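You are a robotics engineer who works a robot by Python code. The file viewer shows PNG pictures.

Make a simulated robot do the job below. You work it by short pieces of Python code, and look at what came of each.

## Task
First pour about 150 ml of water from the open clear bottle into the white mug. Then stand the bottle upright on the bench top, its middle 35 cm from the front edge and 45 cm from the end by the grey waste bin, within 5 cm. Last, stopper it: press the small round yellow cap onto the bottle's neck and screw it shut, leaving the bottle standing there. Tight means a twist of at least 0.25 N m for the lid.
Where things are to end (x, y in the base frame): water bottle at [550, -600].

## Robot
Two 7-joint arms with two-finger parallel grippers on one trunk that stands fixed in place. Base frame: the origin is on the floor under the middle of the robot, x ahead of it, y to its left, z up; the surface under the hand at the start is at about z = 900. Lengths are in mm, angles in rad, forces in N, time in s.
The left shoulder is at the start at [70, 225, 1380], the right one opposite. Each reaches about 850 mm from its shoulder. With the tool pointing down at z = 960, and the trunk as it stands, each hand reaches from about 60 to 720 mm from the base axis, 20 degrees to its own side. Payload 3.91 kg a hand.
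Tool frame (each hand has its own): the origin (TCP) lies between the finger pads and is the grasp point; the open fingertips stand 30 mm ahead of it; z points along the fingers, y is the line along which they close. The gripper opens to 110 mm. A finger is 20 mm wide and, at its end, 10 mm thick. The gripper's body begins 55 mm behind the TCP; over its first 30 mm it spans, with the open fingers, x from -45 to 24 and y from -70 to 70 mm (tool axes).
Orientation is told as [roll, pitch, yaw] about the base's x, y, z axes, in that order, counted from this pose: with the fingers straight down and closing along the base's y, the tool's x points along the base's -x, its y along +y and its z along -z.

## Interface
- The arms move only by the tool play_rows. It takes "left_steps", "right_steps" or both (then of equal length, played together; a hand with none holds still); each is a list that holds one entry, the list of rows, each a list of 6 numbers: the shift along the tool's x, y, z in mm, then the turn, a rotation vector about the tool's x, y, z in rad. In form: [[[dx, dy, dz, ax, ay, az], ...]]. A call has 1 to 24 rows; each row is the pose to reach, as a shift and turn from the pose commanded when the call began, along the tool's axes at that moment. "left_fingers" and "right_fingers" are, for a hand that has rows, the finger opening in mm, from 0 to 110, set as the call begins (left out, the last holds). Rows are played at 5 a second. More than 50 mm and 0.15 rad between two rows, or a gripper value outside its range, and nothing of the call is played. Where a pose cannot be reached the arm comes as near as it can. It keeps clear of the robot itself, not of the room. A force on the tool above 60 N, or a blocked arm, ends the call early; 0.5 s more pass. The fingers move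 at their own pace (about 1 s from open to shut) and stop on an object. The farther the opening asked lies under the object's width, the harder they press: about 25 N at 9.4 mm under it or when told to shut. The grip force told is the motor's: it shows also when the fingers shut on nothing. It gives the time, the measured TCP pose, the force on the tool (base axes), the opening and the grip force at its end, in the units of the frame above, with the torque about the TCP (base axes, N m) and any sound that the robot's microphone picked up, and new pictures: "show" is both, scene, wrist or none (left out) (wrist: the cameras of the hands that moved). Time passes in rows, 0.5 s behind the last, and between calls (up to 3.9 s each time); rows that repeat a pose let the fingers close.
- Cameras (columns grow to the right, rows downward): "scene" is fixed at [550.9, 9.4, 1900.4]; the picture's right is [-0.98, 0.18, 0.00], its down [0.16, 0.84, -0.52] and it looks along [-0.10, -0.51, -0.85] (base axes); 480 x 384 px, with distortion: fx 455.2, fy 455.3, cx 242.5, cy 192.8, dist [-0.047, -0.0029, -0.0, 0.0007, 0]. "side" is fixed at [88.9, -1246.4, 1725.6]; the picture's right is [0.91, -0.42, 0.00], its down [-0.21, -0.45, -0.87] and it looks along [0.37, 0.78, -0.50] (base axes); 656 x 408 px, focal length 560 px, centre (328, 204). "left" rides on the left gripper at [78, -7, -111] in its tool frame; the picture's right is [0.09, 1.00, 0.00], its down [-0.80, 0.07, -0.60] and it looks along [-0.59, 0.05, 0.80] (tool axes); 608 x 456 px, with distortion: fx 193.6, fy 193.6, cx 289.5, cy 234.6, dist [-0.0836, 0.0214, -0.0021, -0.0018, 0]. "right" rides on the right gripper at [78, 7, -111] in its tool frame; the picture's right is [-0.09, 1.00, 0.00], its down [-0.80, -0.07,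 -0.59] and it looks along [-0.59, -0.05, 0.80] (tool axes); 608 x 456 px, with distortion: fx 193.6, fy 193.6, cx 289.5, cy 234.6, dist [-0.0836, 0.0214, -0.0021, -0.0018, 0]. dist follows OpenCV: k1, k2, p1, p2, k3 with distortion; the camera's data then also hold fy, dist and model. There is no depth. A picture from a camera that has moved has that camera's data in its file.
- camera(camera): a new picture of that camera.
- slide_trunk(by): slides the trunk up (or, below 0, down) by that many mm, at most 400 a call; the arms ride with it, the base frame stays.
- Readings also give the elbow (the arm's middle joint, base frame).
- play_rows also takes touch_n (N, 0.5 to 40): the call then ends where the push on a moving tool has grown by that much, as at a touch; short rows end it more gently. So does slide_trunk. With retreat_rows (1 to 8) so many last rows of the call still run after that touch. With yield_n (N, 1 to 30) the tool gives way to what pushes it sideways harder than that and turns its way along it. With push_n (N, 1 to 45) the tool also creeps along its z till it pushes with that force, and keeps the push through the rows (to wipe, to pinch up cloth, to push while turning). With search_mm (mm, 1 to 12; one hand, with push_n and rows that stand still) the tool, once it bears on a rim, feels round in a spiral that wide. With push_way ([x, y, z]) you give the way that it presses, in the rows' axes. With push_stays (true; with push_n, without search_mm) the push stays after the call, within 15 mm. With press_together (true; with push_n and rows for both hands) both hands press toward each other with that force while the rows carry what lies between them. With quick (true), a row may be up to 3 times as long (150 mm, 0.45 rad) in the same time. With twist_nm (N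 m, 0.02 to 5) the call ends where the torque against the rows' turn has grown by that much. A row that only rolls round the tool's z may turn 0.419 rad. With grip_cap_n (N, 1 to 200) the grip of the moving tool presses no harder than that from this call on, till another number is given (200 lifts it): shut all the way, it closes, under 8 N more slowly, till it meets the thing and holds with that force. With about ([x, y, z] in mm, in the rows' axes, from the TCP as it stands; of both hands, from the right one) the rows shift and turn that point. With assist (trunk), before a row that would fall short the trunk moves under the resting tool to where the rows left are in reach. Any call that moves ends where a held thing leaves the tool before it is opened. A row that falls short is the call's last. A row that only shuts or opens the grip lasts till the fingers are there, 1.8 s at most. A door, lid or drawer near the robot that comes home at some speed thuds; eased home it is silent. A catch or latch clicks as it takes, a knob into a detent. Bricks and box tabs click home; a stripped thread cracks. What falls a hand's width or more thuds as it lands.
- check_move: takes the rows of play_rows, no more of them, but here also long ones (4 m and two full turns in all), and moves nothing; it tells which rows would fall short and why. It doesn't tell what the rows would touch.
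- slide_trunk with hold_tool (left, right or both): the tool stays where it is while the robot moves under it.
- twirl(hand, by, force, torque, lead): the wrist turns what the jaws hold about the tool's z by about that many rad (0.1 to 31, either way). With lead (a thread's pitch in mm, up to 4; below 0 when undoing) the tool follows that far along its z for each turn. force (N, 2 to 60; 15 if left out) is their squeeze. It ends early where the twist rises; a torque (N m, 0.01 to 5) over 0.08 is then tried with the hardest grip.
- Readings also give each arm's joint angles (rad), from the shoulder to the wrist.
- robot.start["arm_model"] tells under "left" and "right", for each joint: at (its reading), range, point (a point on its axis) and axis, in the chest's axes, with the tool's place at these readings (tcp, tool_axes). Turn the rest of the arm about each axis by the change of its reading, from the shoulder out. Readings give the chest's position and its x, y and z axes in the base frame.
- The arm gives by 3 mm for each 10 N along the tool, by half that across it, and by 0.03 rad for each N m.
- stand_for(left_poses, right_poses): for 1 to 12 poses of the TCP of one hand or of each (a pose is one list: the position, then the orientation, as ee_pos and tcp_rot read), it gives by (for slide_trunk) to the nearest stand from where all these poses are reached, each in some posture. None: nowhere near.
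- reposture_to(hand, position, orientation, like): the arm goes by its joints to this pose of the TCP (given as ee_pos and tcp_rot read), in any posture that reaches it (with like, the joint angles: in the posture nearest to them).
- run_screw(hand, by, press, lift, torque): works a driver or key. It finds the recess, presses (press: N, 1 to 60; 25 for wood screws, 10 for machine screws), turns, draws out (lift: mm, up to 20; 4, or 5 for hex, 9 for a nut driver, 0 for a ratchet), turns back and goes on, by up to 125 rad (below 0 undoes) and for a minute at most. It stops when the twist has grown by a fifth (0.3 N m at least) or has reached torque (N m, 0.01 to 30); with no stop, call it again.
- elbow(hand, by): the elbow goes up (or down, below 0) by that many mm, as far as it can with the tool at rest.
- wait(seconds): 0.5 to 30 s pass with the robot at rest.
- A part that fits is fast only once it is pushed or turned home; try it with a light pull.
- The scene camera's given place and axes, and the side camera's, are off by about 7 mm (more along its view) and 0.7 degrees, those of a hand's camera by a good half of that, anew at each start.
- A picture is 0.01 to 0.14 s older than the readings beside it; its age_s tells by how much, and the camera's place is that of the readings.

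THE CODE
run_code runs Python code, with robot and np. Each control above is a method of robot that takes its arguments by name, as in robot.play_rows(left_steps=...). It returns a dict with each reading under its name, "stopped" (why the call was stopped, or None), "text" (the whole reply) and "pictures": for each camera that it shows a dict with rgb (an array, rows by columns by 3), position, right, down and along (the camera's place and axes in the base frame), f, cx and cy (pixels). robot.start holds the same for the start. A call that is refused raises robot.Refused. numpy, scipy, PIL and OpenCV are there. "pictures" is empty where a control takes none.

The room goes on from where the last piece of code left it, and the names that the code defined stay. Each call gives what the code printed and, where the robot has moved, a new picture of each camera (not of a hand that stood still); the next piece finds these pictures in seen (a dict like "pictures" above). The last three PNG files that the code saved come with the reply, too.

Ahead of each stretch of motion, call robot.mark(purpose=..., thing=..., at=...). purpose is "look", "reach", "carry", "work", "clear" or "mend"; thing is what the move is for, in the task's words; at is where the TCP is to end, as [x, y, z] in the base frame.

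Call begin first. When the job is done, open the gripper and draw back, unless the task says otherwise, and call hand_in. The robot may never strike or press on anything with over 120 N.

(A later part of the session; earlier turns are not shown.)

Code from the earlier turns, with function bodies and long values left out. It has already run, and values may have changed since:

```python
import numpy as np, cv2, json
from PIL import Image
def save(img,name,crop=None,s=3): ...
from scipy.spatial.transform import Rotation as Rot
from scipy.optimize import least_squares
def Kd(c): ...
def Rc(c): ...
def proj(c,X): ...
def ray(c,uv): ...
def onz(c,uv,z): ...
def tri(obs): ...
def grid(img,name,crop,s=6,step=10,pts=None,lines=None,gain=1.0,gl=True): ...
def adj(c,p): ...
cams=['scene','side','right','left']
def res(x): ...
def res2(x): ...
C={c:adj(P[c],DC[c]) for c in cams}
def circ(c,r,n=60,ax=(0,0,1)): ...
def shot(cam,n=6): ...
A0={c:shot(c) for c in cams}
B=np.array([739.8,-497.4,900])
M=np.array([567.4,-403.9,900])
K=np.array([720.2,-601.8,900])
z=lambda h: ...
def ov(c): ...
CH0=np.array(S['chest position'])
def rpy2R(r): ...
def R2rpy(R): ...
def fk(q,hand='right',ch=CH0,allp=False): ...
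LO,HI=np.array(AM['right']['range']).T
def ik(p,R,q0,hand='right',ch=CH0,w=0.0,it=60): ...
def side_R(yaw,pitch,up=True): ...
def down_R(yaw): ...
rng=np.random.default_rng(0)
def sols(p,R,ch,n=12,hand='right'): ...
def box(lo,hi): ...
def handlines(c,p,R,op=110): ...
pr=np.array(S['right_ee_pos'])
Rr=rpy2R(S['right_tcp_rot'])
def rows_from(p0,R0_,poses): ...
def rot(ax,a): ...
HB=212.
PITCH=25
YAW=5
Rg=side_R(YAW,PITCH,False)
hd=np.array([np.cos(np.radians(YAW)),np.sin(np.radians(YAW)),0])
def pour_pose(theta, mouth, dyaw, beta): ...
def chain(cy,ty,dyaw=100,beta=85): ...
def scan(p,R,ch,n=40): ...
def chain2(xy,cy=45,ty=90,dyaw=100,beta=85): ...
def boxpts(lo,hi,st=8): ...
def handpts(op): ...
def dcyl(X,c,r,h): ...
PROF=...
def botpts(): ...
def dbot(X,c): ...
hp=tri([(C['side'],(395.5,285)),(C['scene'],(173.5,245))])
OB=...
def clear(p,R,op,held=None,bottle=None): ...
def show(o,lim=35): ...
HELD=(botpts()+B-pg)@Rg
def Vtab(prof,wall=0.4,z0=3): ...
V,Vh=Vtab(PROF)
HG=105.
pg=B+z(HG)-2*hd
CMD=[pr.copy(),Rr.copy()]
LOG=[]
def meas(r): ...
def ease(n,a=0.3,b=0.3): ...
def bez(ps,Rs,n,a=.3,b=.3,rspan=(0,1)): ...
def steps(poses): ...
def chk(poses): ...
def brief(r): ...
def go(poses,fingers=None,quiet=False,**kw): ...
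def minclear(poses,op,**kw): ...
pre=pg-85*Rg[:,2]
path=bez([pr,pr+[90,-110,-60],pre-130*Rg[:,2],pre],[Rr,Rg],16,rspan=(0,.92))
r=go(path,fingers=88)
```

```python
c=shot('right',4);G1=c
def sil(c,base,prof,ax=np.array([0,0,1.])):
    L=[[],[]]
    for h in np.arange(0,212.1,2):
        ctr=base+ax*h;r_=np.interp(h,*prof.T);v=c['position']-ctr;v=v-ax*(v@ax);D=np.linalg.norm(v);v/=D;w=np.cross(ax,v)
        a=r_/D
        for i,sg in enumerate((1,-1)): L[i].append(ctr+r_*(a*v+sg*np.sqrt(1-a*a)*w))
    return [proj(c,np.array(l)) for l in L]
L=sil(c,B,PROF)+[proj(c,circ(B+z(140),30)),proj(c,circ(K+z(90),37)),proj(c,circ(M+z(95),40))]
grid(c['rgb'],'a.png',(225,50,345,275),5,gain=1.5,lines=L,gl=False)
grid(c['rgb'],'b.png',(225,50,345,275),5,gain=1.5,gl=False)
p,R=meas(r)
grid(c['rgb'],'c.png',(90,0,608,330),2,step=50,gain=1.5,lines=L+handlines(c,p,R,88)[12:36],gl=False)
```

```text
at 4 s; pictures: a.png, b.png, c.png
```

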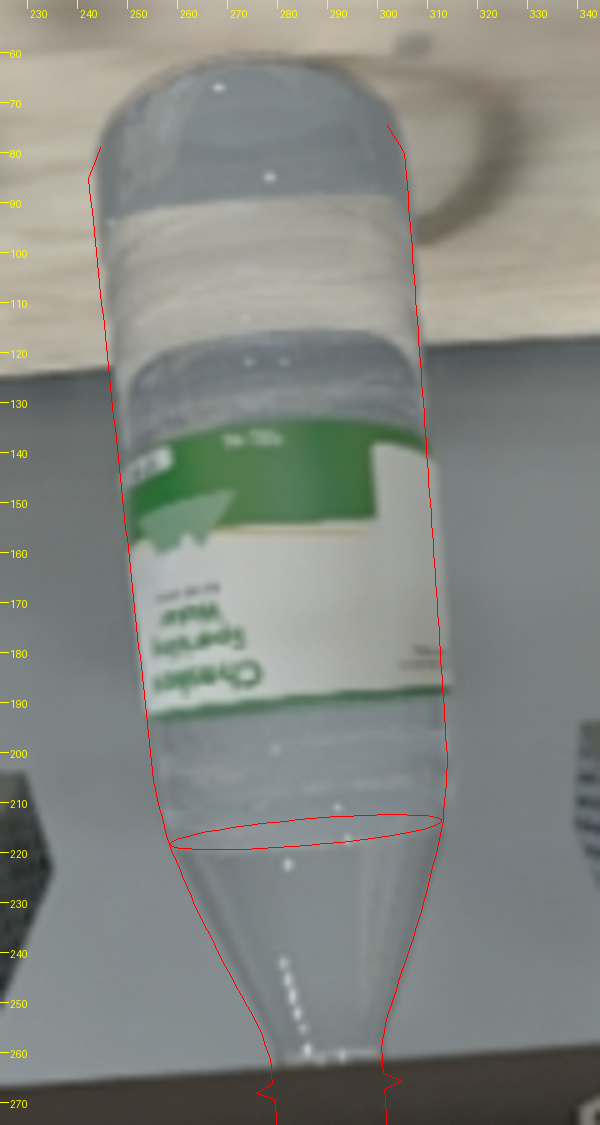

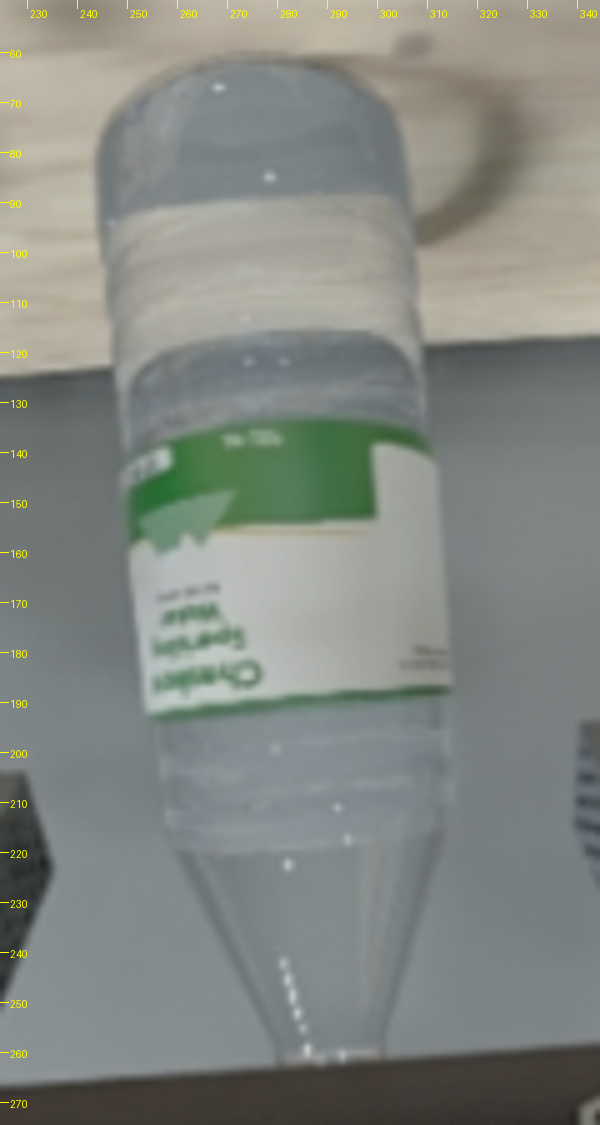

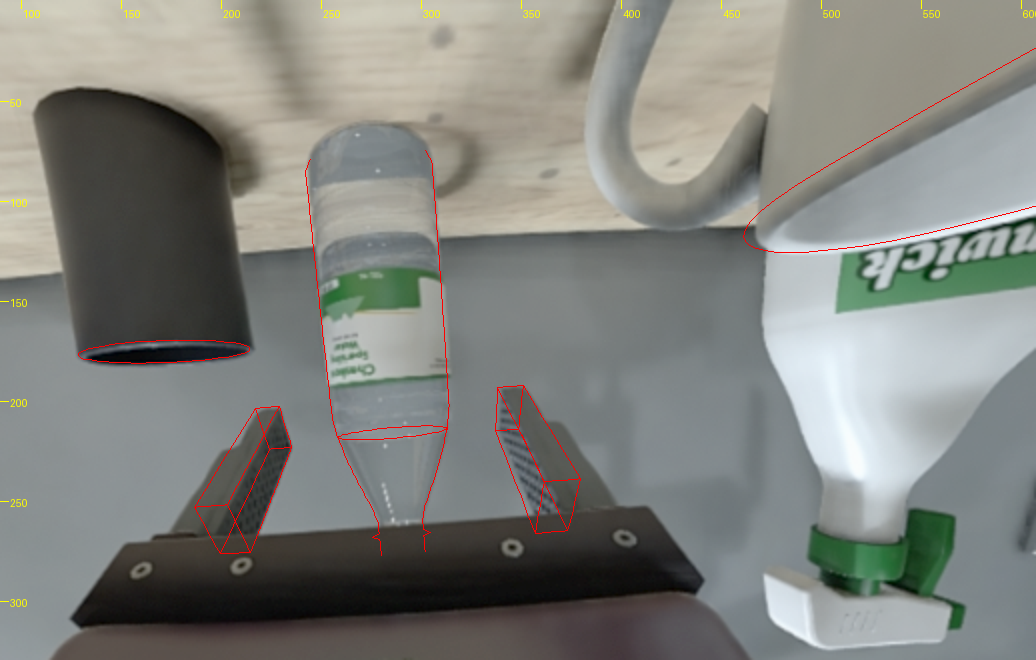

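```python
B=np.array([739.7,-496.6,900.]);pg=B+z(HG)-2*hd
CMD[:]=meas(r)
path=bez([CMD[0],pg-40*Rg[:,2],pg],[CMD[1],Rg],6,.3,.5)
r=go(path)
F0=np.array(r['right_wrist_force'])
p,R=meas(r)
if abs((p-pg)@Rg[:,1])<2.5 and not r['stopped']:
    r=go([(pg,Rg)]*6,fingers=0,grip_cap_n=18)
```

```text
{'stopped': None, 't': 6.0, 'right_ee_pos': [740.8, -497.4, 1005.5], 'right_tcp_rot': [-0.003, -1.138, 0.087], 'right_wrist_force': [0.2, 0.2, 0.6], 'right_torque': [-0.01, -0.03, 0.0], 'right_opening': 87.9, 'right_grasp_force': 0.1, 'right_joint angles': [0.836, 0.763, -0.944, 0.63, -0.182, 0.236, 1.058], 'right_elbow': [246.9, -421.9, 1234.7], 'chest position': [5.9, -2.7, 1379.1]}
["right joints allow a turn about the tool's z of: [5.76, -5.411]"]
err [ 3.1 -0.6  0.5] [-0.001 -0.004 -0.003]
{'stopped': None, 't': 8.4, 'right_ee_pos': [741.3, -497.8, 1005.5], 'right_tcp_rot': [0.006, -1.139, 0.082], 'right_wrist_force': [-1.2, 0.7, -0.2], 'right_mean force': [-0.29, 0.31, 0.14], 'right_torque': [0.01, 0.08, 0.01], 'right_opening': 61.6, 'right_grasp_force': 16.6, 'right_joint angles': [0.841, 0.759, -0.944, 0.618, -0.183, 0.246, 1.056], 'right_elbow': [248.2, -420.9, 1237.0], 'chest position': [6.0, -2.3, 1379.1]}
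["right joints allow a turn about the tool's z of: [5.76, -5.411]"]
err [ 3.6 -1.   0.5] [ 0.003 -0.004  0.   ]
at 8 s; pictures: scene, right, side
```

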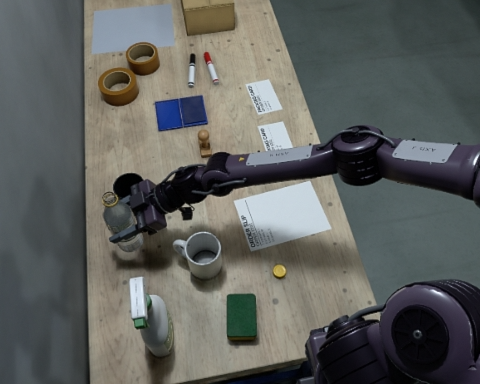

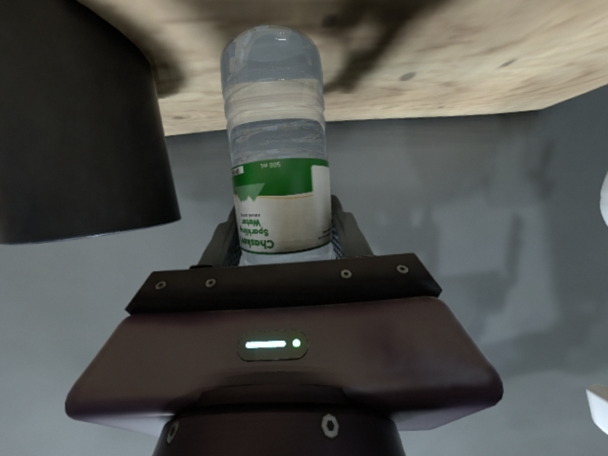

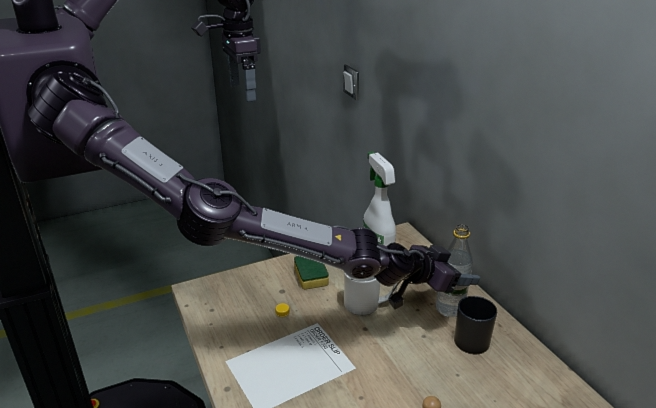

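```python
c=shot('right',4);G2=c
pG,RG=meas(r)
L=sil(c,B,PROF)+[proj(c,circ(B+z(h),31.8)) for h in(6,58,110)]
grid(c['rgb'],'a.png',(200,10,360,280),4,gain=1.5,lines=L,gl=False)
# bottle in the hand
bH=RG.T@(B-pG);aH=RG.T@np.array([0,0,1.]);print(bH,aH)
HELD=(botpts()+B-pG)@RG
def pour_pose(theta,mouth,dyaw=100,beta=85):
    d=np.array([np.cos(np.radians(dyaw)),np.sin(np.radians(dyaw)),0])
    Rb=rot(np.cross([0,0,1],d),np.radians(theta))@rot([0,0,1],np.radians(dyaw-beta-YAW))
    return np.array(mouth)+Rb@(pG-B-z(HB)),Rb@RG
def bstate(r):
    p,R=meas(r);a=R@aH;return np.degrees(np.arccos(a[2])),p+R@(bH+aH*HB)
DY,BE=97,83
dv=np.array([np.cos(np.radians(DY)),np.sin(np.radians(DY)),0])
def PP(th):
    h=np.interp(th,[40,58,65,72,76,80,85,90],[205,166,152,141,136,132,128,126]);bk=np.interp(th,[40,58,70,90],[45,14,8,8])
    return pour_pose(th,M+z(h)-bk*dv,DY,BE)
p1,R1=PP(58)
CMD[:]=[pG,RG]
path=bez([pG,pG+[0,0,55],pG+[-90,-25,60],p1+[25,-8,25],p1],[RG,R1],18,.3,.35,rspan=(.25,1))
print(steps(path),chk(path+[PP(70),PP(80),PP(88)]))
for p,R in path+[PP(t) for t in(65,72,76,80,85,90)]: print(p.round(),round(np.degrees(np.arccos((R@aH)[2]))),(p+R@(bH+aH*HB)-M).round(),show(clear(p,R,62,HELD),32))
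```

```text
[96.443  1.07  42.8  ] [-0.908  0.003 -0.418]
(np.float64(14.186647302189485), 0.09924595195265734) every row is in reach
code13:24: RuntimeWarning: invalid value encountered in arccos
  for p,R in path+[PP(t) for t in(65,72,76,80,85,90)]: print(p.round(),round(np.degrees(np.arccos((R@aH)[2]))),(p+R@(bH+aH*HB)-M).round(),show(clear(p,R,62,HELD),32))
Traceback (most recent call last):
  File "code13", line 24, in <module>
    for p,R in path+[PP(t) for t in(65,72,76,80,85,90)]: print(p.round(),round(np.degrees(np.arccos((R@aH)[2]))),(p+R@(bH+aH*HB)-M).round(),show(clear(p,R,62,HELD),32))
                                                                         ~~~~~^^^^^^^^^^^^^^^^^^^^^^^^^^^^^^^^^^
ValueError: cannot convert float NaN to integer
at 8 s; pictures: scene, side, a.png
```

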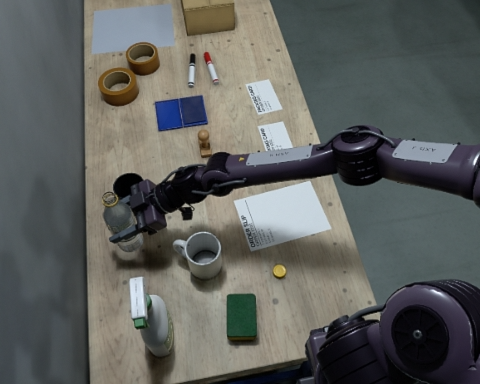

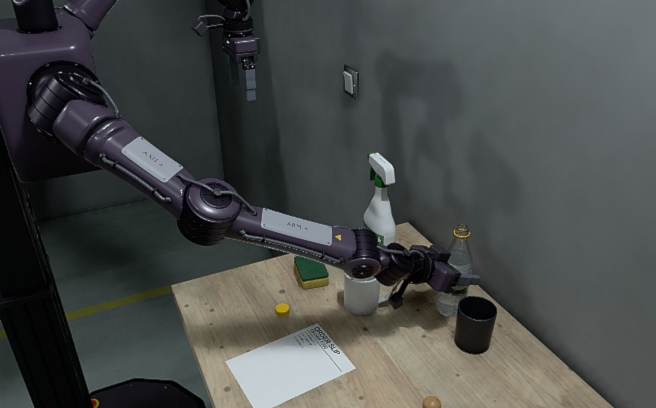

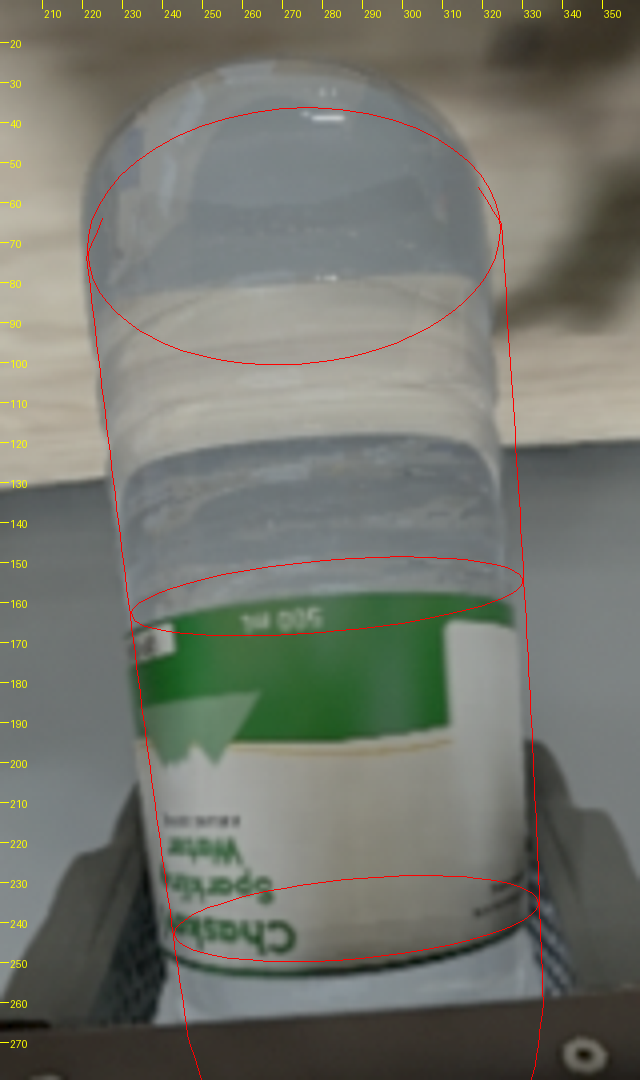

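```python
tilt=lambda R:float(np.degrees(np.arccos(np.clip((R@aH)[2],-1,1))))
for p,R in path+[PP(t) for t in(65,72,76,80,85,90)]: print(p.round(),round(tilt(R)),(p+R@(bH+aH*HB)-M).round(),show(clear(p,R,62,HELD),32))
```

```text
[ 741. -498. 1008.] 0 [172. -93. 214.] {'bottle-table': 2, 'body-black': 22, 'fing-black': 24}
[ 741. -498. 1014.] 0 [172. -93. 220.] {'bottle-table': 8, 'fing-black': 27, 'body-black': 27}
[ 738. -499. 1022.] 0 [169. -94. 229.] {'bottle-table': 17, 'fing-black': 31}
[ 731. -500. 1032.] 0 [162. -95. 239.] {'bottle-table': 27}
[ 720. -503. 1040.] 0 [151. -98. 247.] {'bottle-black': 31}
[ 707. -506. 1046.] 3 [138. -94. 252.] {'bottle-black': 24}
[ 694. -508. 1049.] 9 [124. -86. 254.] {'bottle-black': 15}
[ 680. -510. 1050.] 15 [109. -78. 253.] {'bottle-black': 11}
[ 666. -512. 1050.] 20 [ 94. -70. 249.] {'bottle-black': 10}
[ 652. -513. 1048.] 26 [ 79. -62. 243.] {'bottle-black': 13}
[ 638. -514. 1044.] 32 [ 64. -54. 234.] {'bottle-black': 20, 'body-mug': 32}
[ 625. -514. 1039.] 37 [ 50. -45. 224.] {'bottle-black': 28, 'body-mug': 29}
[ 612. -514. 1033.] 43 [ 36. -37. 211.] {'body-mug': 25}
[ 601. -512. 1027.] 48 [ 24. -30. 198.] {'body-mug': 18, 'fing-mug': 29, 'fing-handle': 32}
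[ 593. -511. 1020.] 52 [ 14. -23. 185.] {'body-mug': 12, 'fing-mug': 27, 'bottle-table': 32}
[ 587. -509. 1015.] 55 [  7. -18. 175.] {'body-mug': 14, 'bottle-mug': 25, 'fing-mug': 28, 'bottle-table': 30}
[ 583. -508. 1012.] 57 [  3. -15. 168.] {'body-mug': 17, 'bottle-mug': 21, 'fing-mug': 28, 'bottle-table': 29, 'bottle-handle': 31}
[ 582. -508. 1011.] 58 [  2. -14. 166.] {'body-mug': 18, 'bottle-mug': 19, 'fing-mug': 29, 'bottle-table': 29, 'bottle-handle': 31}
[ 582. -510. 1008.] 65 [  1. -10. 152.] {'bottle-mug': 15, 'body-mug': 22, 'bottle-handle': 28}
[ 582. -513. 1009.] 72 [  1.  -8. 141.] {'bottle-mug': 12, 'body-mug': 24, 'bottle-handle': 27}
[ 583. -514. 1011.] 76 [  1.  -8. 136.] {'bottle-mug': 11, 'body-mug': 23, 'bottle-handle': 27}
[ 583. -516. 1015.] 80 [  1.  -8. 132.] {'bottle-mug': 11, 'body-mug': 23, 'bottle-handle': 27}
[ 583. -517. 1020.] 85 [  1.  -8. 128.] {'bottle-mug': 12, 'body-mug': 24, 'bottle-handle': 28}
[ 583. -517. 1027.] 90 [  1.  -8. 126.] {'bottle-mug': 14, 'body-mug': 25, 'bottle-handle': 29}
at 8 s; pictures: none, as the robot has not moved
```

```python
p1,R1=pour_pose(58,M+z(170)-14*dv,DY,BE)
path=bez([pG,pG+[0,0,70],pG+[-90,-20,70],p1+[15,-16,50],p1],[RG,R1],20,.3,.4,rspan=(.38,1))
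print(steps(path),chk(path),show(minclear(path[4:],62,held=HELD),32))
robot.mark(purpose='carry',thing='water bottle',at=[round(float(v)) for v in p1])
r=go(path)
print(bstate(r)[0],bstate(r)[1]-M)
w0=robot.wait(seconds=2);brief(w0)
```

```text
(np.float64(14.42695914517549), 0.11068290432285406) every row is in reach {'body-mug': 17, 'bottle-black': 21, 'bottle-mug': 22, 'fing-mug': 29}
{'stopped': 'stopped in row 12 (right hand): the held thing left the tool; the commanded pose is now the measured one', 't': 11.1, 'right_ee_pos': [664.1, -509.6, 1064.1], 'right_tcp_rot': [-0.464, -1.084, 0.532], 'right_wrist_force': [-0.4, -0.1, -0.7], 'right_torque': [0.03, -0.03, 0.04], 'right_opening': 31.0, 'right_grasp_force': 0.0, 'right_joint angles': [0.592, 1.183, -0.908, 1.272, -0.075, -0.016, 1.094], 'right_elbow': [151.7, -496.3, 1282.5], 'chest position': [7.1, -3.6, 1379.5]}
["right joints allow a turn about the tool's z of: [6.283, -4.712]", 'stopped in row 12 (right hand): the held thing left the tool; the commanded pose is now the measured one']
err [82.3 -1.8 49.6] [ 0.799  0.031 -0.115]
12.242266375692536 [ 93.557 -82.04  267.91 ]
{'stopped': None, 't': 13.1, 'right_ee_pos': [663.2, -510.5, 1066.8], 'right_tcp_rot': [-0.465, -1.078, 0.538], 'right_wrist_force': [0.1, 0.1, -0.5], 'right_mean force': [-0.15, -0.13, -0.08], 'right_torque': [0.03, 0.01, 0.0], 'right_opening': 0.0, 'right_grasp_force': 13.4, 'right_joint angles': [0.595, 1.185, -0.908, 1.276, -0.084, -0.019, 1.094], 'right_elbow': [151.7, -496.3, 1282.5], 'chest position': [6.3, -3.3, 1379.7]}
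at 13 s; pictures: scene, right, side
```

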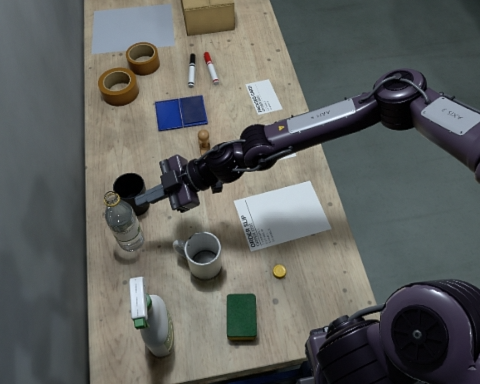

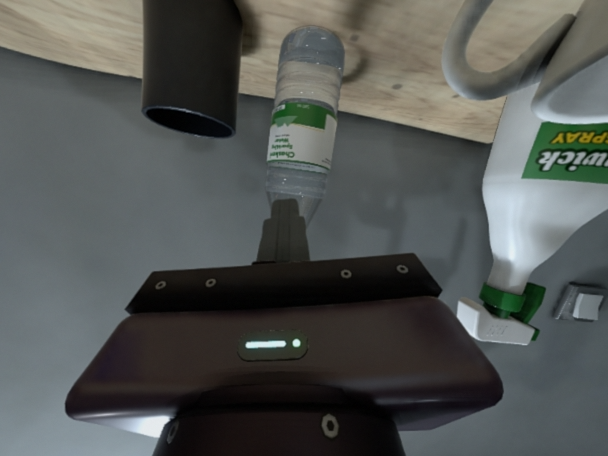

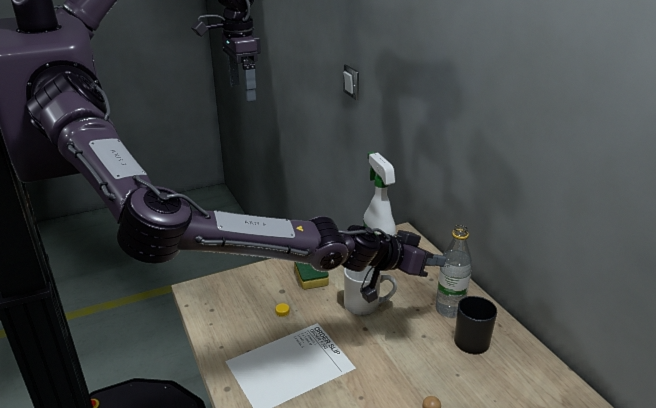

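```python
print(r['text'])
A1={c:shot(c) for c in cams}
def sbs(ims,crop,s,name,gain=1.3):
    out=[]
    for im in ims:
        im=np.clip(255*(im/255.)**(1/gain),0,255).astype(np.uint8)
        im=Image.fromarray(im).crop(crop);out.append(np.array(im.resize((im.width*s,im.height*s),Image.BICUBIC)))
    Image.fromarray(np.concatenate(out,1)).save(name)
sbs([A0['side']['rgb'],A1['side']['rgb']],(415,215,505,360),7,'a.png')
sbs([A0['scene']['rgb'],A1['scene']['rgb']],(85,165,175,280),7,'b.png')
c=A1['right']
L=sil(c,B,PROF)+[proj(c,circ(B+z(140),30)),proj(c,circ(K+z(90),37))]
grid(c['rgb'],'c.png',(130,0,400,270),4,gain=1.5,lines=L,gl=False)
```

```text
t: 11.1
left_ee_pos: [444.6, -29.3, 1320.7]
left_tcp_rot: [0.003, 0.003, 0.001]
left_wrist_force: [-0.3, -0.5, 0.3]
left_torque: [0.02, 0.03, 0.0]
left_opening: 110.1
left_grasp_force: 0.0
left_joint angles: [2.307, 0.094, -1.817, 1.511, -1.463, 0.738, 2.936]
left_elbow: [294.9, 231.1, 1576.8]
right_ee_pos: [664.1, -509.6, 1064.1]
right_tcp_rot: [-0.464, -1.084, 0.532]
right_wrist_force: [-0.4, -0.1, -0.7]
right_torque: [0.03, -0.03, 0.04]
right_opening: 31.0
right_grasp_force: 0.0
right_joint angles: [0.592, 1.183, -0.908, 1.272, -0.075, -0.016, 1.094]
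right_elbow: [151.7, -496.3, 1282.5]
right joints allow a turn about the tool's z of: [6.283, -4.712]
trunk travel left (down, up): [-875.0, 65.0]
chest position: [7.1, -3.6, 1379.5]
chest axes: [[1.0, 0.0, -0.0046], [0.0, 1.0, 0.0023], [0.0046, -0.0023, 1.0]]
stopped in row 12 (right hand): the held thing left the tool; the commanded pose is now the measured one
at 13 s; pictures: a.png, b.png, c.png
```

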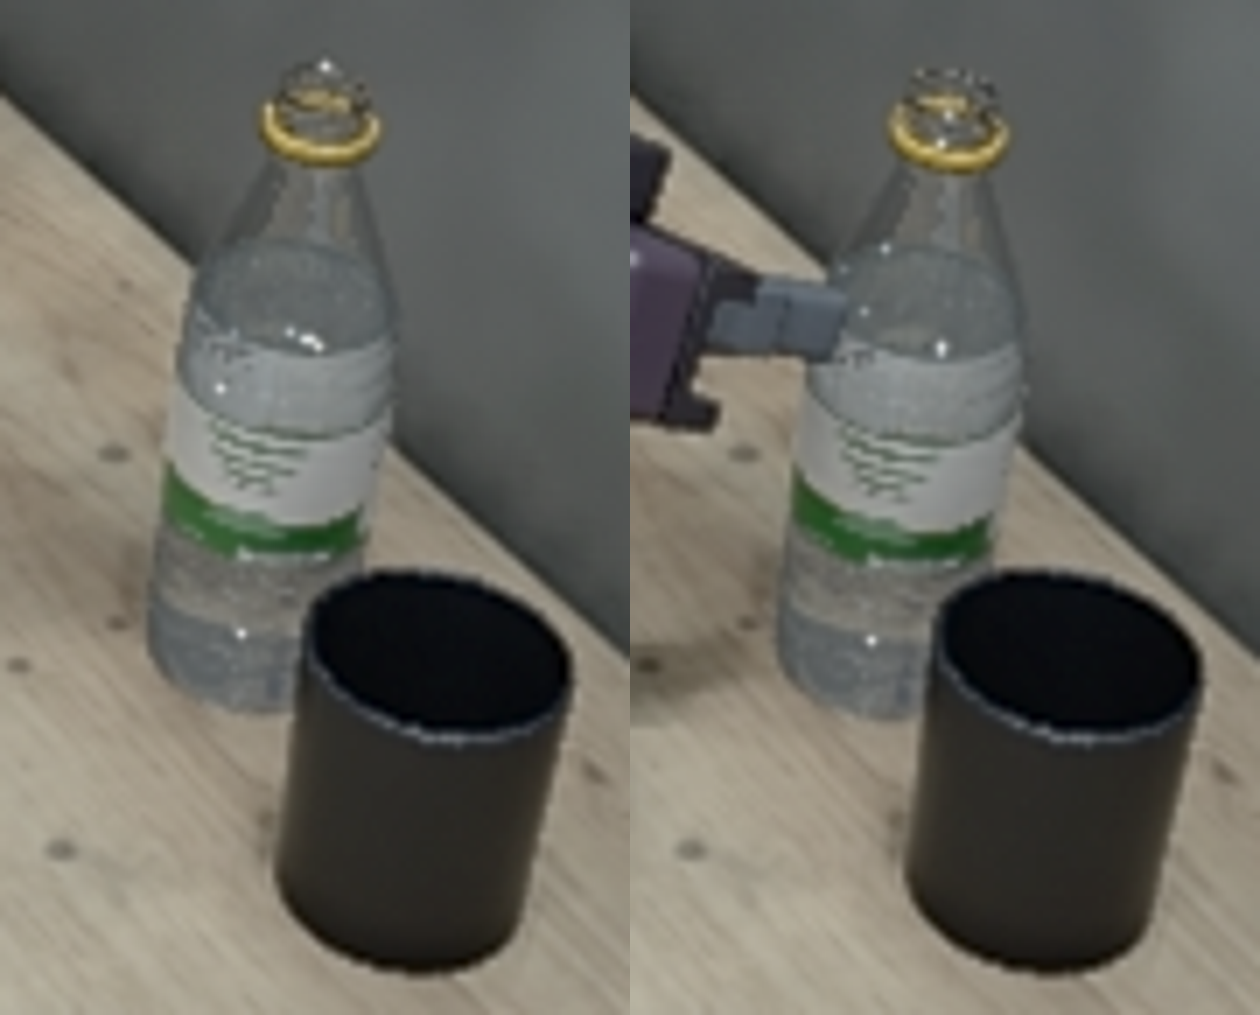

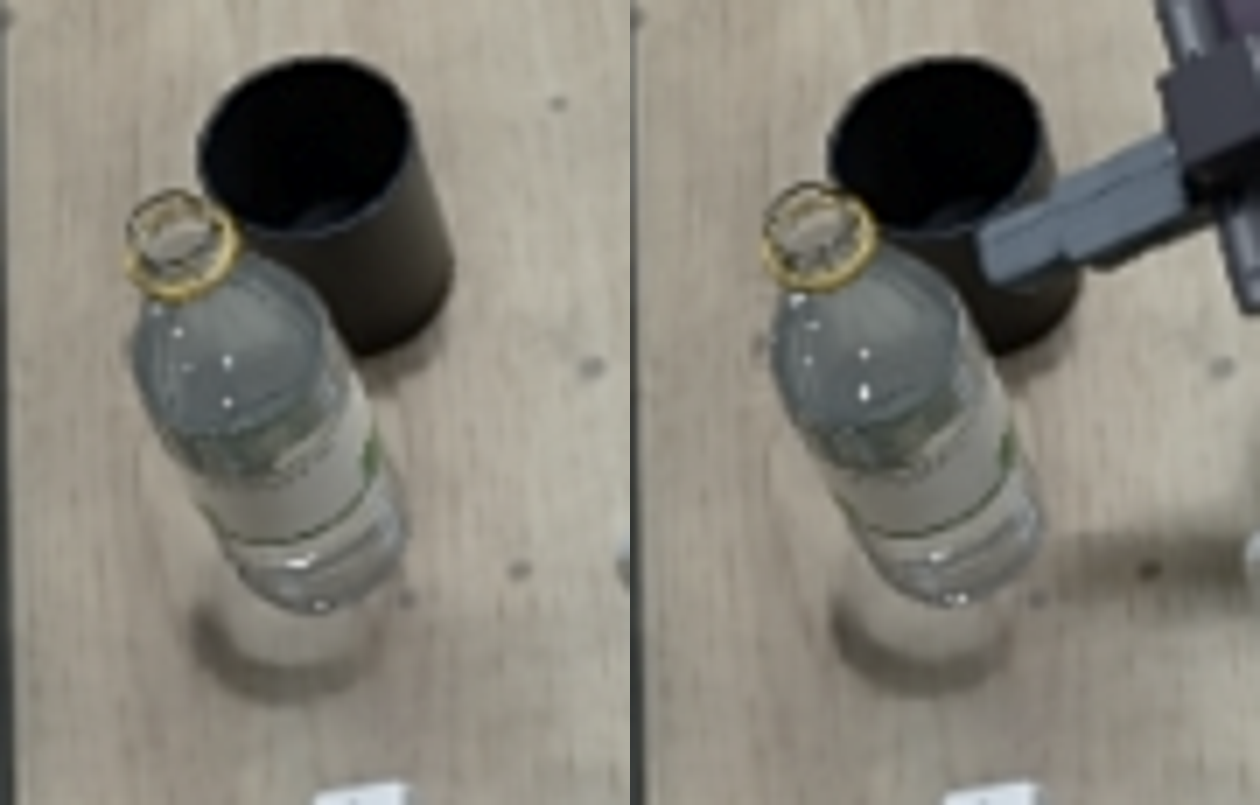

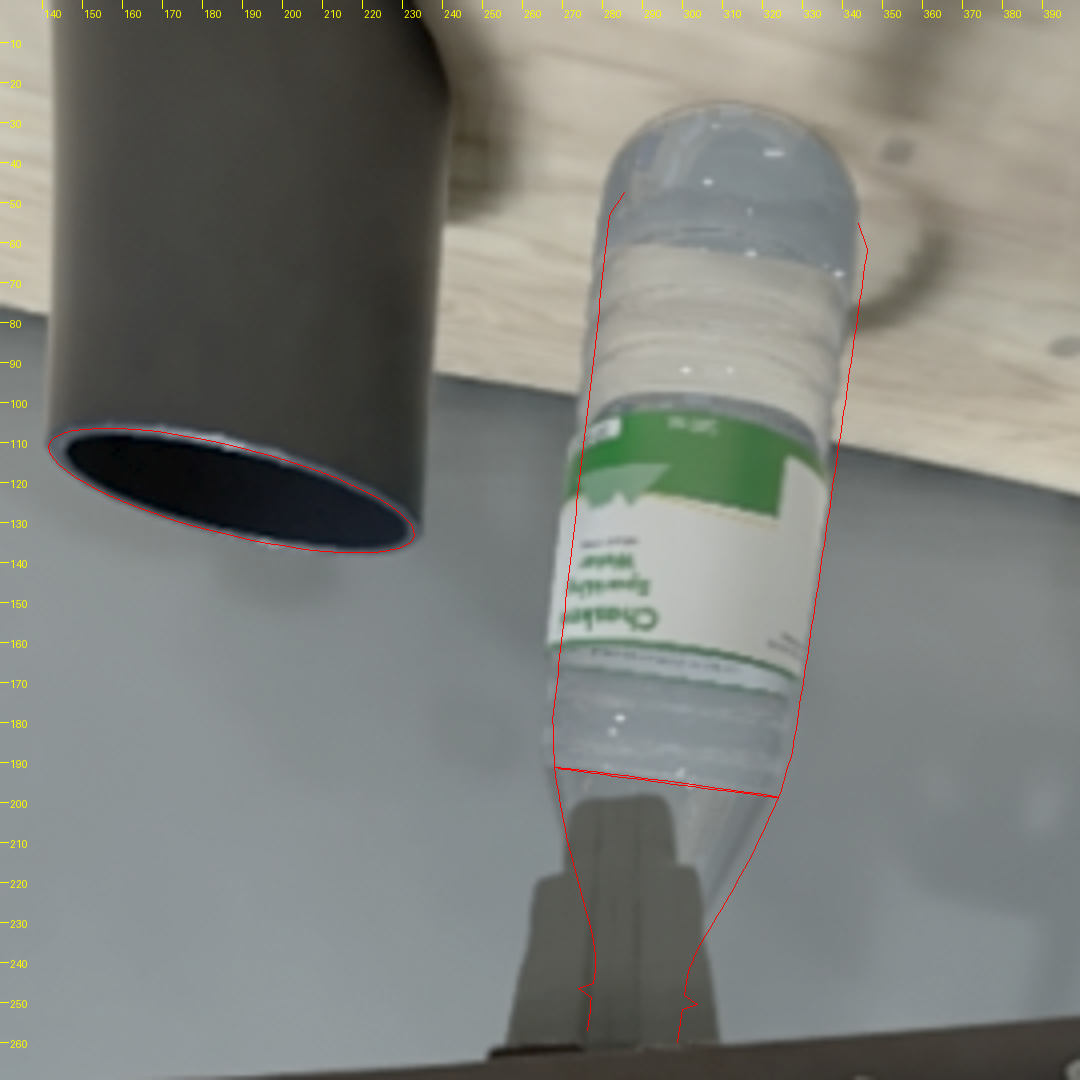

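```python
def yellow(c,uv,w=12):
    u,v=map(int,uv);im=c['rgb'][v-w:v+w+1,u-w:u+w+1].astype(float)
    m=np.clip((im[...,0]+im[...,1])/2-im[...,2]-25,0,None);yy,xx=np.mgrid[-w:w+1,-w:w+1]
    return np.array([u+(m*xx).sum()/m.sum(),v+(m*yy).sum()/m.sum()])
seed={'side':(460,232),'scene':(110,200),'left':(96,261)}
X0=tri([(A0[k],yellow(A0[k],seed[k])) for k in('side','scene')]);X1=tri([(A1[k],yellow(A1[k],seed[k])) for k in('side','scene')]);print(X0,X1)
B2=B+np.r_[(X1[0]-X0[0])[:2],0];print(B2)
for hg in(88,95,100):
  for yaw in(-3,0,5):
    R=side_R(yaw,25,False);p=B2+z(hg)
    print(hg,yaw,show(minclear([(p-b*R[:,2],R) for b in(80,60,40,20,0)],84,bottle=B2),28))
```

```text
(array([ 739.164, -494.806, 1093.217]), [array([-1. ,  0.4]), array([-0.9, -0.4])]) (array([ 737.394, -497.92 , 1092.873]), [array([-1. ,  0.4]), array([-0.9, -0.4])])
[ 737.931 -499.714  900.   ]
88 -3 {'fing-black': 8, 'body-bottle': 9, 'fing-bottle': 10, 'wrist-mug': 13, 'body-handle': 18, 'cam-handle': 22, 'cam-mug': 23, 'body-black': 23, 'wrist-handle': 26}
88 0 {'fing-black': 7, 'body-bottle': 9, 'fing-bottle': 10, 'wrist-mug': 16, 'body-handle': 18, 'body-black': 19}
88 5 {'fing-black': 5, 'body-bottle': 8, 'fing-bottle': 10, 'body-black': 12, 'body-handle': 18, 'wrist-mug': 26}
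95 -3 {'fing-black': 8, 'fing-bottle': 10, 'body-bottle': 10, 'wrist-mug': 20, 'body-handle': 22, 'cam-handle': 22, 'cam-mug': 23, 'body-black': 25}
95 0 {'fing-black': 7, 'body-bottle': 10, 'fing-bottle': 10, 'body-black': 21, 'wrist-mug': 22, 'body-handle': 25}
95 5 {'fing-black': 6, 'body-bottle': 9, 'fing-bottle': 10, 'body-black': 14, 'body-handle': 24}
100 -3 {'fing-black': 9, 'fing-bottle': 10, 'body-bottle': 11, 'cam-handle': 22, 'cam-mug': 23, 'wrist-mug': 25, 'body-handle': 26, 'body-black': 27}
100 0 {'fing-black': 9, 'fing-bottle': 10, 'body-bottle': 11, 'body-black': 23, 'wrist-mug': 27}
100 5 {'fing-black': 9, 'fing-bottle': 10, 'body-bottle': 11, 'body-black': 17}
at 13 s; pictures: none, as the robot has not moved
```

```python
B=B2.copy();HG=97.;YAW=2
Rg=side_R(YAW,25,False);hd=np.array([np.cos(np.radians(YAW)),np.sin(np.radians(YAW)),0]);pg=B+z(HG)-2*hd
CMD[:]=meas(w0)
pre=pg-72*Rg[:,2]
path=bez([CMD[0],CMD[0]+[-4,3,-22],pre],[CMD[1],Rg],5,.4,.4)
print(steps(path),chk(path+[(pg,Rg)]),show(minclear(path,84,bottle=B)))
robot.mark(purpose='mend',thing='water bottle',at=[round(float(v)) for v in pg])
r=go(path,fingers=84,grip_cap_n=200,show='wrist')
c=shot('right',2)
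p,R=meas(r)
grid(c['rgb'],'a.png',(120,20,400,280),4,step=20,gain=1.5,lines=sil(c,B,PROF)+[proj(c,circ(K+z(90),37))],gl=False)
```

```text
(np.float64(11.82334721850749), 0.06499961843310473) every row is in reach {'fing-bottle': 23, 'fing-black': 24}
{'stopped': None, 't': 14.6, 'right_ee_pos': [671.1, -502.8, 1024.9], 'right_tcp_rot': [-0.007, -1.142, 0.036], 'right_wrist_force': [0.6, -0.5, -0.9], 'right_torque': [0.03, -0.03, 0.0], 'right_opening': 84.0, 'right_grasp_force': 0.0, 'right_joint angles': [0.552, 1.068, -0.864, 1.159, -0.056, 0.026, 1.236], 'right_elbow': [163.7, -480.3, 1250.9], 'chest position': [6.3, -3.2, 1379.7]}
["right joints allow a turn about the tool's z of: [6.109, -5.061]"]
err [ 0.4 -0.7 -2.5] [-0.003 -0.008 -0.005]
at 15 s; pictures: scene, right, side, a.png
```

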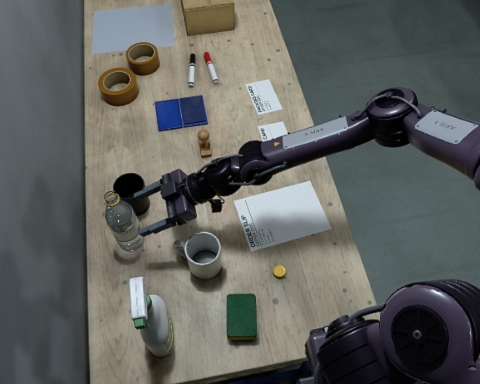

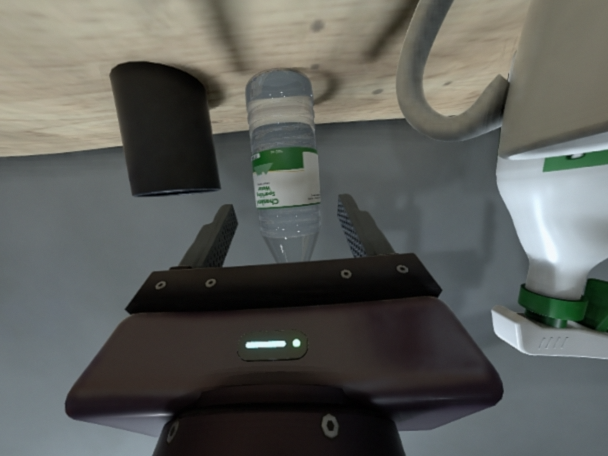

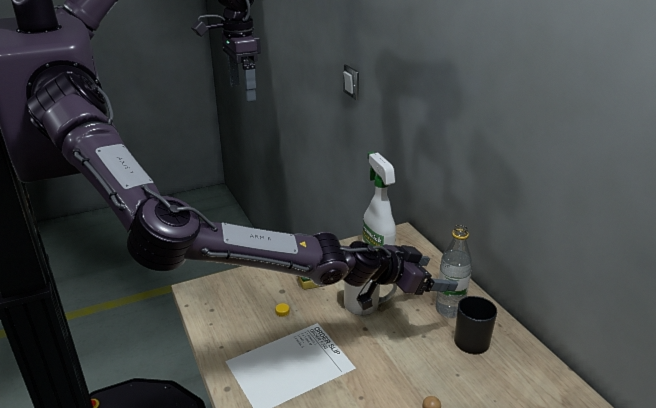

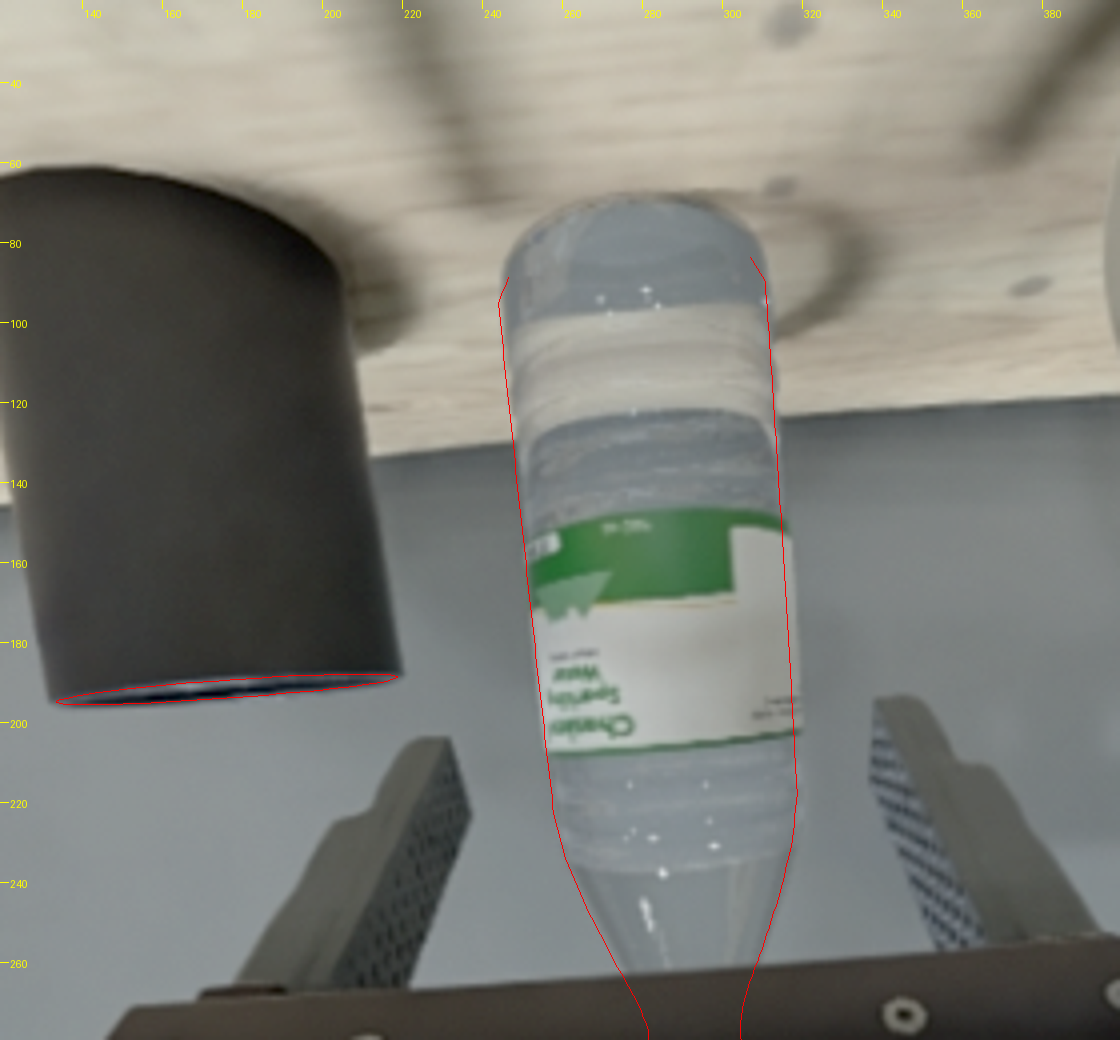

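```python
B=B+[0,0.8,0];pg=B+z(HG)-2*hd
path=bez([CMD[0],pg-36*Rg[:,2]+[0,0,2],pg],[Rg,Rg],6,.3,.5)
r=go(path)
p,R=meas(r)
if abs((p-pg)@Rg[:,1])<2.5 and not r['stopped']:
    r=go([(pg,Rg)]*2,fingers=0,grip_cap_n=200)
    rG=r;G3=shot('right',3)
    if r['right_grasp_force']>18:
        r=go([(pg+z(h),Rg) for h in(1.5,4.5,8,11,12,12,12)])
        G4=shot('right',3)
        sbs([G3['rgb'],G4['rgb']],(200,10,380,280),3,'a.png')
```

```text
{'stopped': None, 't': 16.3, 'right_ee_pos': [736.0, -497.2, 996.1], 'right_tcp_rot': [-0.005, -1.137, 0.035], 'right_wrist_force': [0.1, -0.4, 0.0], 'right_torque': [0.0, -0.01, 0.02], 'right_opening': 84.0, 'right_grasp_force': 0.1, 'right_joint angles': [0.798, 0.759, -0.927, 0.654, -0.133, 0.18, 1.079], 'right_elbow': [242.2, -418.9, 1228.9], 'chest position': [5.1, -2.8, 1379.8]}
["right joints allow a turn about the tool's z of: [5.76, -5.236]"]
err [ 0.1  1.8 -0.9] [-0.002 -0.003 -0.004]
{'stopped': None, 't': 17.7, 'right_ee_pos': [737.4, -499.6, 994.8], 'right_tcp_rot': [0.007, -1.135, 0.024], 'right_wrist_force': [-1.7, 0.6, 1.0], 'right_mean force': [0.27, 0.46, 0.11], 'right_torque': [-0.01, 0.0, -0.01], 'right_opening': 60.6, 'right_grasp_force': 24.7, 'right_joint angles': [0.805, 0.752, -0.927, 0.642, -0.141, 0.185, 1.079], 'right_elbow': [244.8, -420.0, 1229.7], 'chest position': [4.9, -2.6, 1379.8]}
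["right joints allow a turn about the tool's z of: [5.76, -5.236]"]
err [ 1.5 -0.6 -2.2] [ 0.003 -0.    -0.005]
{'stopped': None, 't': 19.6, 'right_ee_pos': [737.5, -500.6, 1006.5], 'right_tcp_rot': [0.007, -1.135, 0.027], 'right_wrist_force': [0.7, 0.3, -3.3], 'right_mean force': [0.18, -0.18, -4.0], 'right_torque': [0.0, 0.0, 0.02], 'right_opening': 60.6, 'right_grasp_force': 24.9, 'right_joint angles': [0.794, 0.791, -0.913, 0.712, -0.155, 0.15, 1.089], 'right_elbow': [236.4, -428.1, 1234.1], 'chest position': [7.5, -5.7, 1380.1]}
["right joints allow a turn about the tool's z of: [5.76, -5.236]"]
err [ 1.6 -1.6 -2.5] [ 0.003 -0.    -0.002]
at 20 s; pictures: scene, right, side, a.png
```

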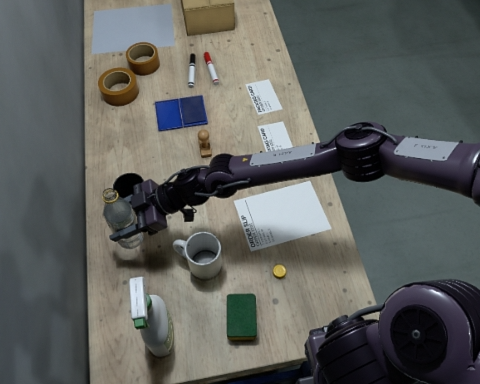

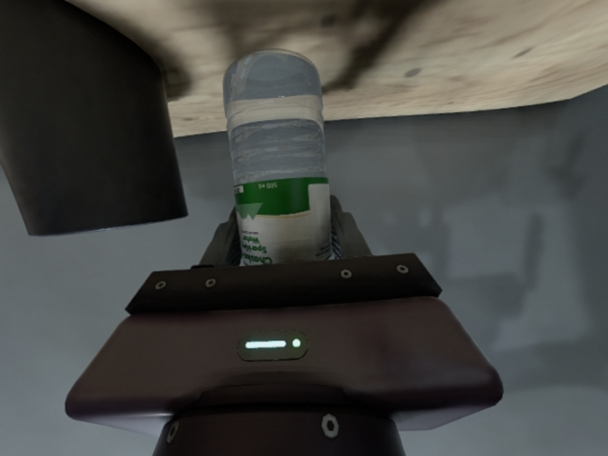

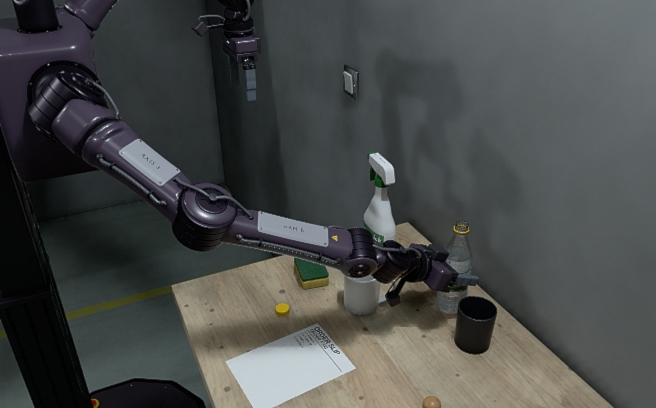

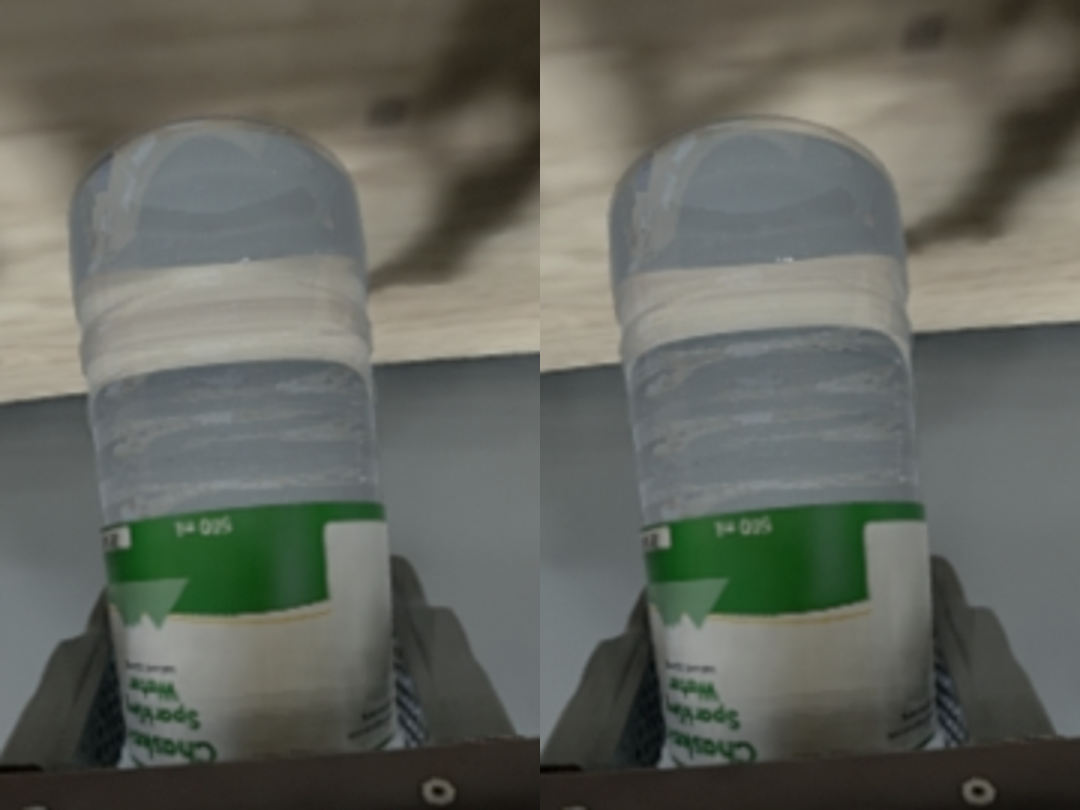

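```python
def shift(a,b,roi):
    g=lambda im:cv2.cvtColor(im,cv2.COLOR_RGB2GRAY).astype(np.float32)
    A,Bm=g(a),g(b);x0,y0,x1,y1=roi;T=A[y0:y1,x0:x1];m=12
    Rr_=cv2.matchTemplate(Bm[y0-m:y1+m,x0-m:x1+m],T,cv2.TM_CCOEFF_NORMED);j,i=np.unravel_index(Rr_.argmax(),Rr_.shape)
    sub=lambda a,b,c:0.5*(a-c)/(a-2*b+c)
    try: return round(i-m+sub(*Rr_[j,i-1:i+2]),2),round(j-m+sub(*Rr_[j-1:j+2,i]),2),round(float(Rr_.max()),3)
    except Exception: return i-m,j-m,float(Rr_.max())
LROI=(242,180,324,225)
print(shift(G3['rgb'],G4['rgb'],LROI))
pG,RG=meas(rG)
Bg=B-RG[:,1]*((B-pG)@RG[:,1]);Bg[2]=900
bH=RG.T@(Bg-pG);aH=RG.T@np.array([0,0,1.]);print(Bg,bH,aH)
HELD=(botpts()+Bg-pG)@RG
YAW=np.degrees(np.arctan2(RG[1,2],RG[0,2]));print(YAW)
def pour_pose(theta,mouth,dyaw,beta):
    d=np.array([np.cos(np.radians(dyaw)),np.sin(np.radians(dyaw)),0])
    Rb=rot(np.cross([0,0,1],d),np.radians(theta))@rot([0,0,1],np.radians(dyaw-beta-YAW))
    return np.array(mouth)+Rb@(pG-Bg-z(HB)),Rb@RG
DY,BE=97,88
dv=np.array([np.cos(np.radians(DY)),np.sin(np.radians(DY)),0])
p1,R1=pour_pose(58,M+z(172)-14*dv,DY,BE)
p0=CMD[0].copy()
path=bez([p0,p0+[0,0,55],p0+[-90,-16,58],p1+[15,-14,48],p1],[CMD[1],R1],24,.35,.4,rspan=(.36,1))
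print(steps(path),chk(path),show(minclear(path[4:],62,held=HELD),32))
X=np.array([p0]+[p for p,_ in path]);print(np.abs(np.diff(X,2,axis=0)).max(0)*25)
for t in(65,72,76,80,85,90): print(t,PP(t)[0].round(),show(clear(*PP(t),62,HELD),32))
```

```text
(np.float64(-0.02), np.float64(0.01), 0.996)
[ 737.943 -499.303  900.   ] [85.707  0.    40.517] [-0.907  0.003 -0.422]
1.8175189142969301
(np.float64(11.51952416293702), 0.09092016481022522) every row is in reach {'body-mug': 17, 'bottle-black': 21, 'bottle-mug': 23}
[59.785 17.297 52.587]
65 [ 581. -520. 1003.] {'bottle-mug': 15, 'body-mug': 25, 'bottle-handle': 28}
72 [ 581. -523. 1005.] {'bottle-mug': 12, 'body-mug': 25, 'bottle-handle': 26}
76 [ 582. -525. 1008.] {'bottle-mug': 11, 'body-mug': 26, 'bottle-handle': 27}
80 [ 582. -527. 1012.] {'bottle-mug': 11, 'body-mug': 27, 'bottle-handle': 27}
85 [ 582. -528. 1018.] {'bottle-mug': 12, 'bottle-handle': 28, 'body-mug': 29}
90 [ 582. -528. 1026.] {'bottle-mug': 14, 'bottle-handle': 29, 'body-mug': 31}
at 20 s; pictures: scene, side
```

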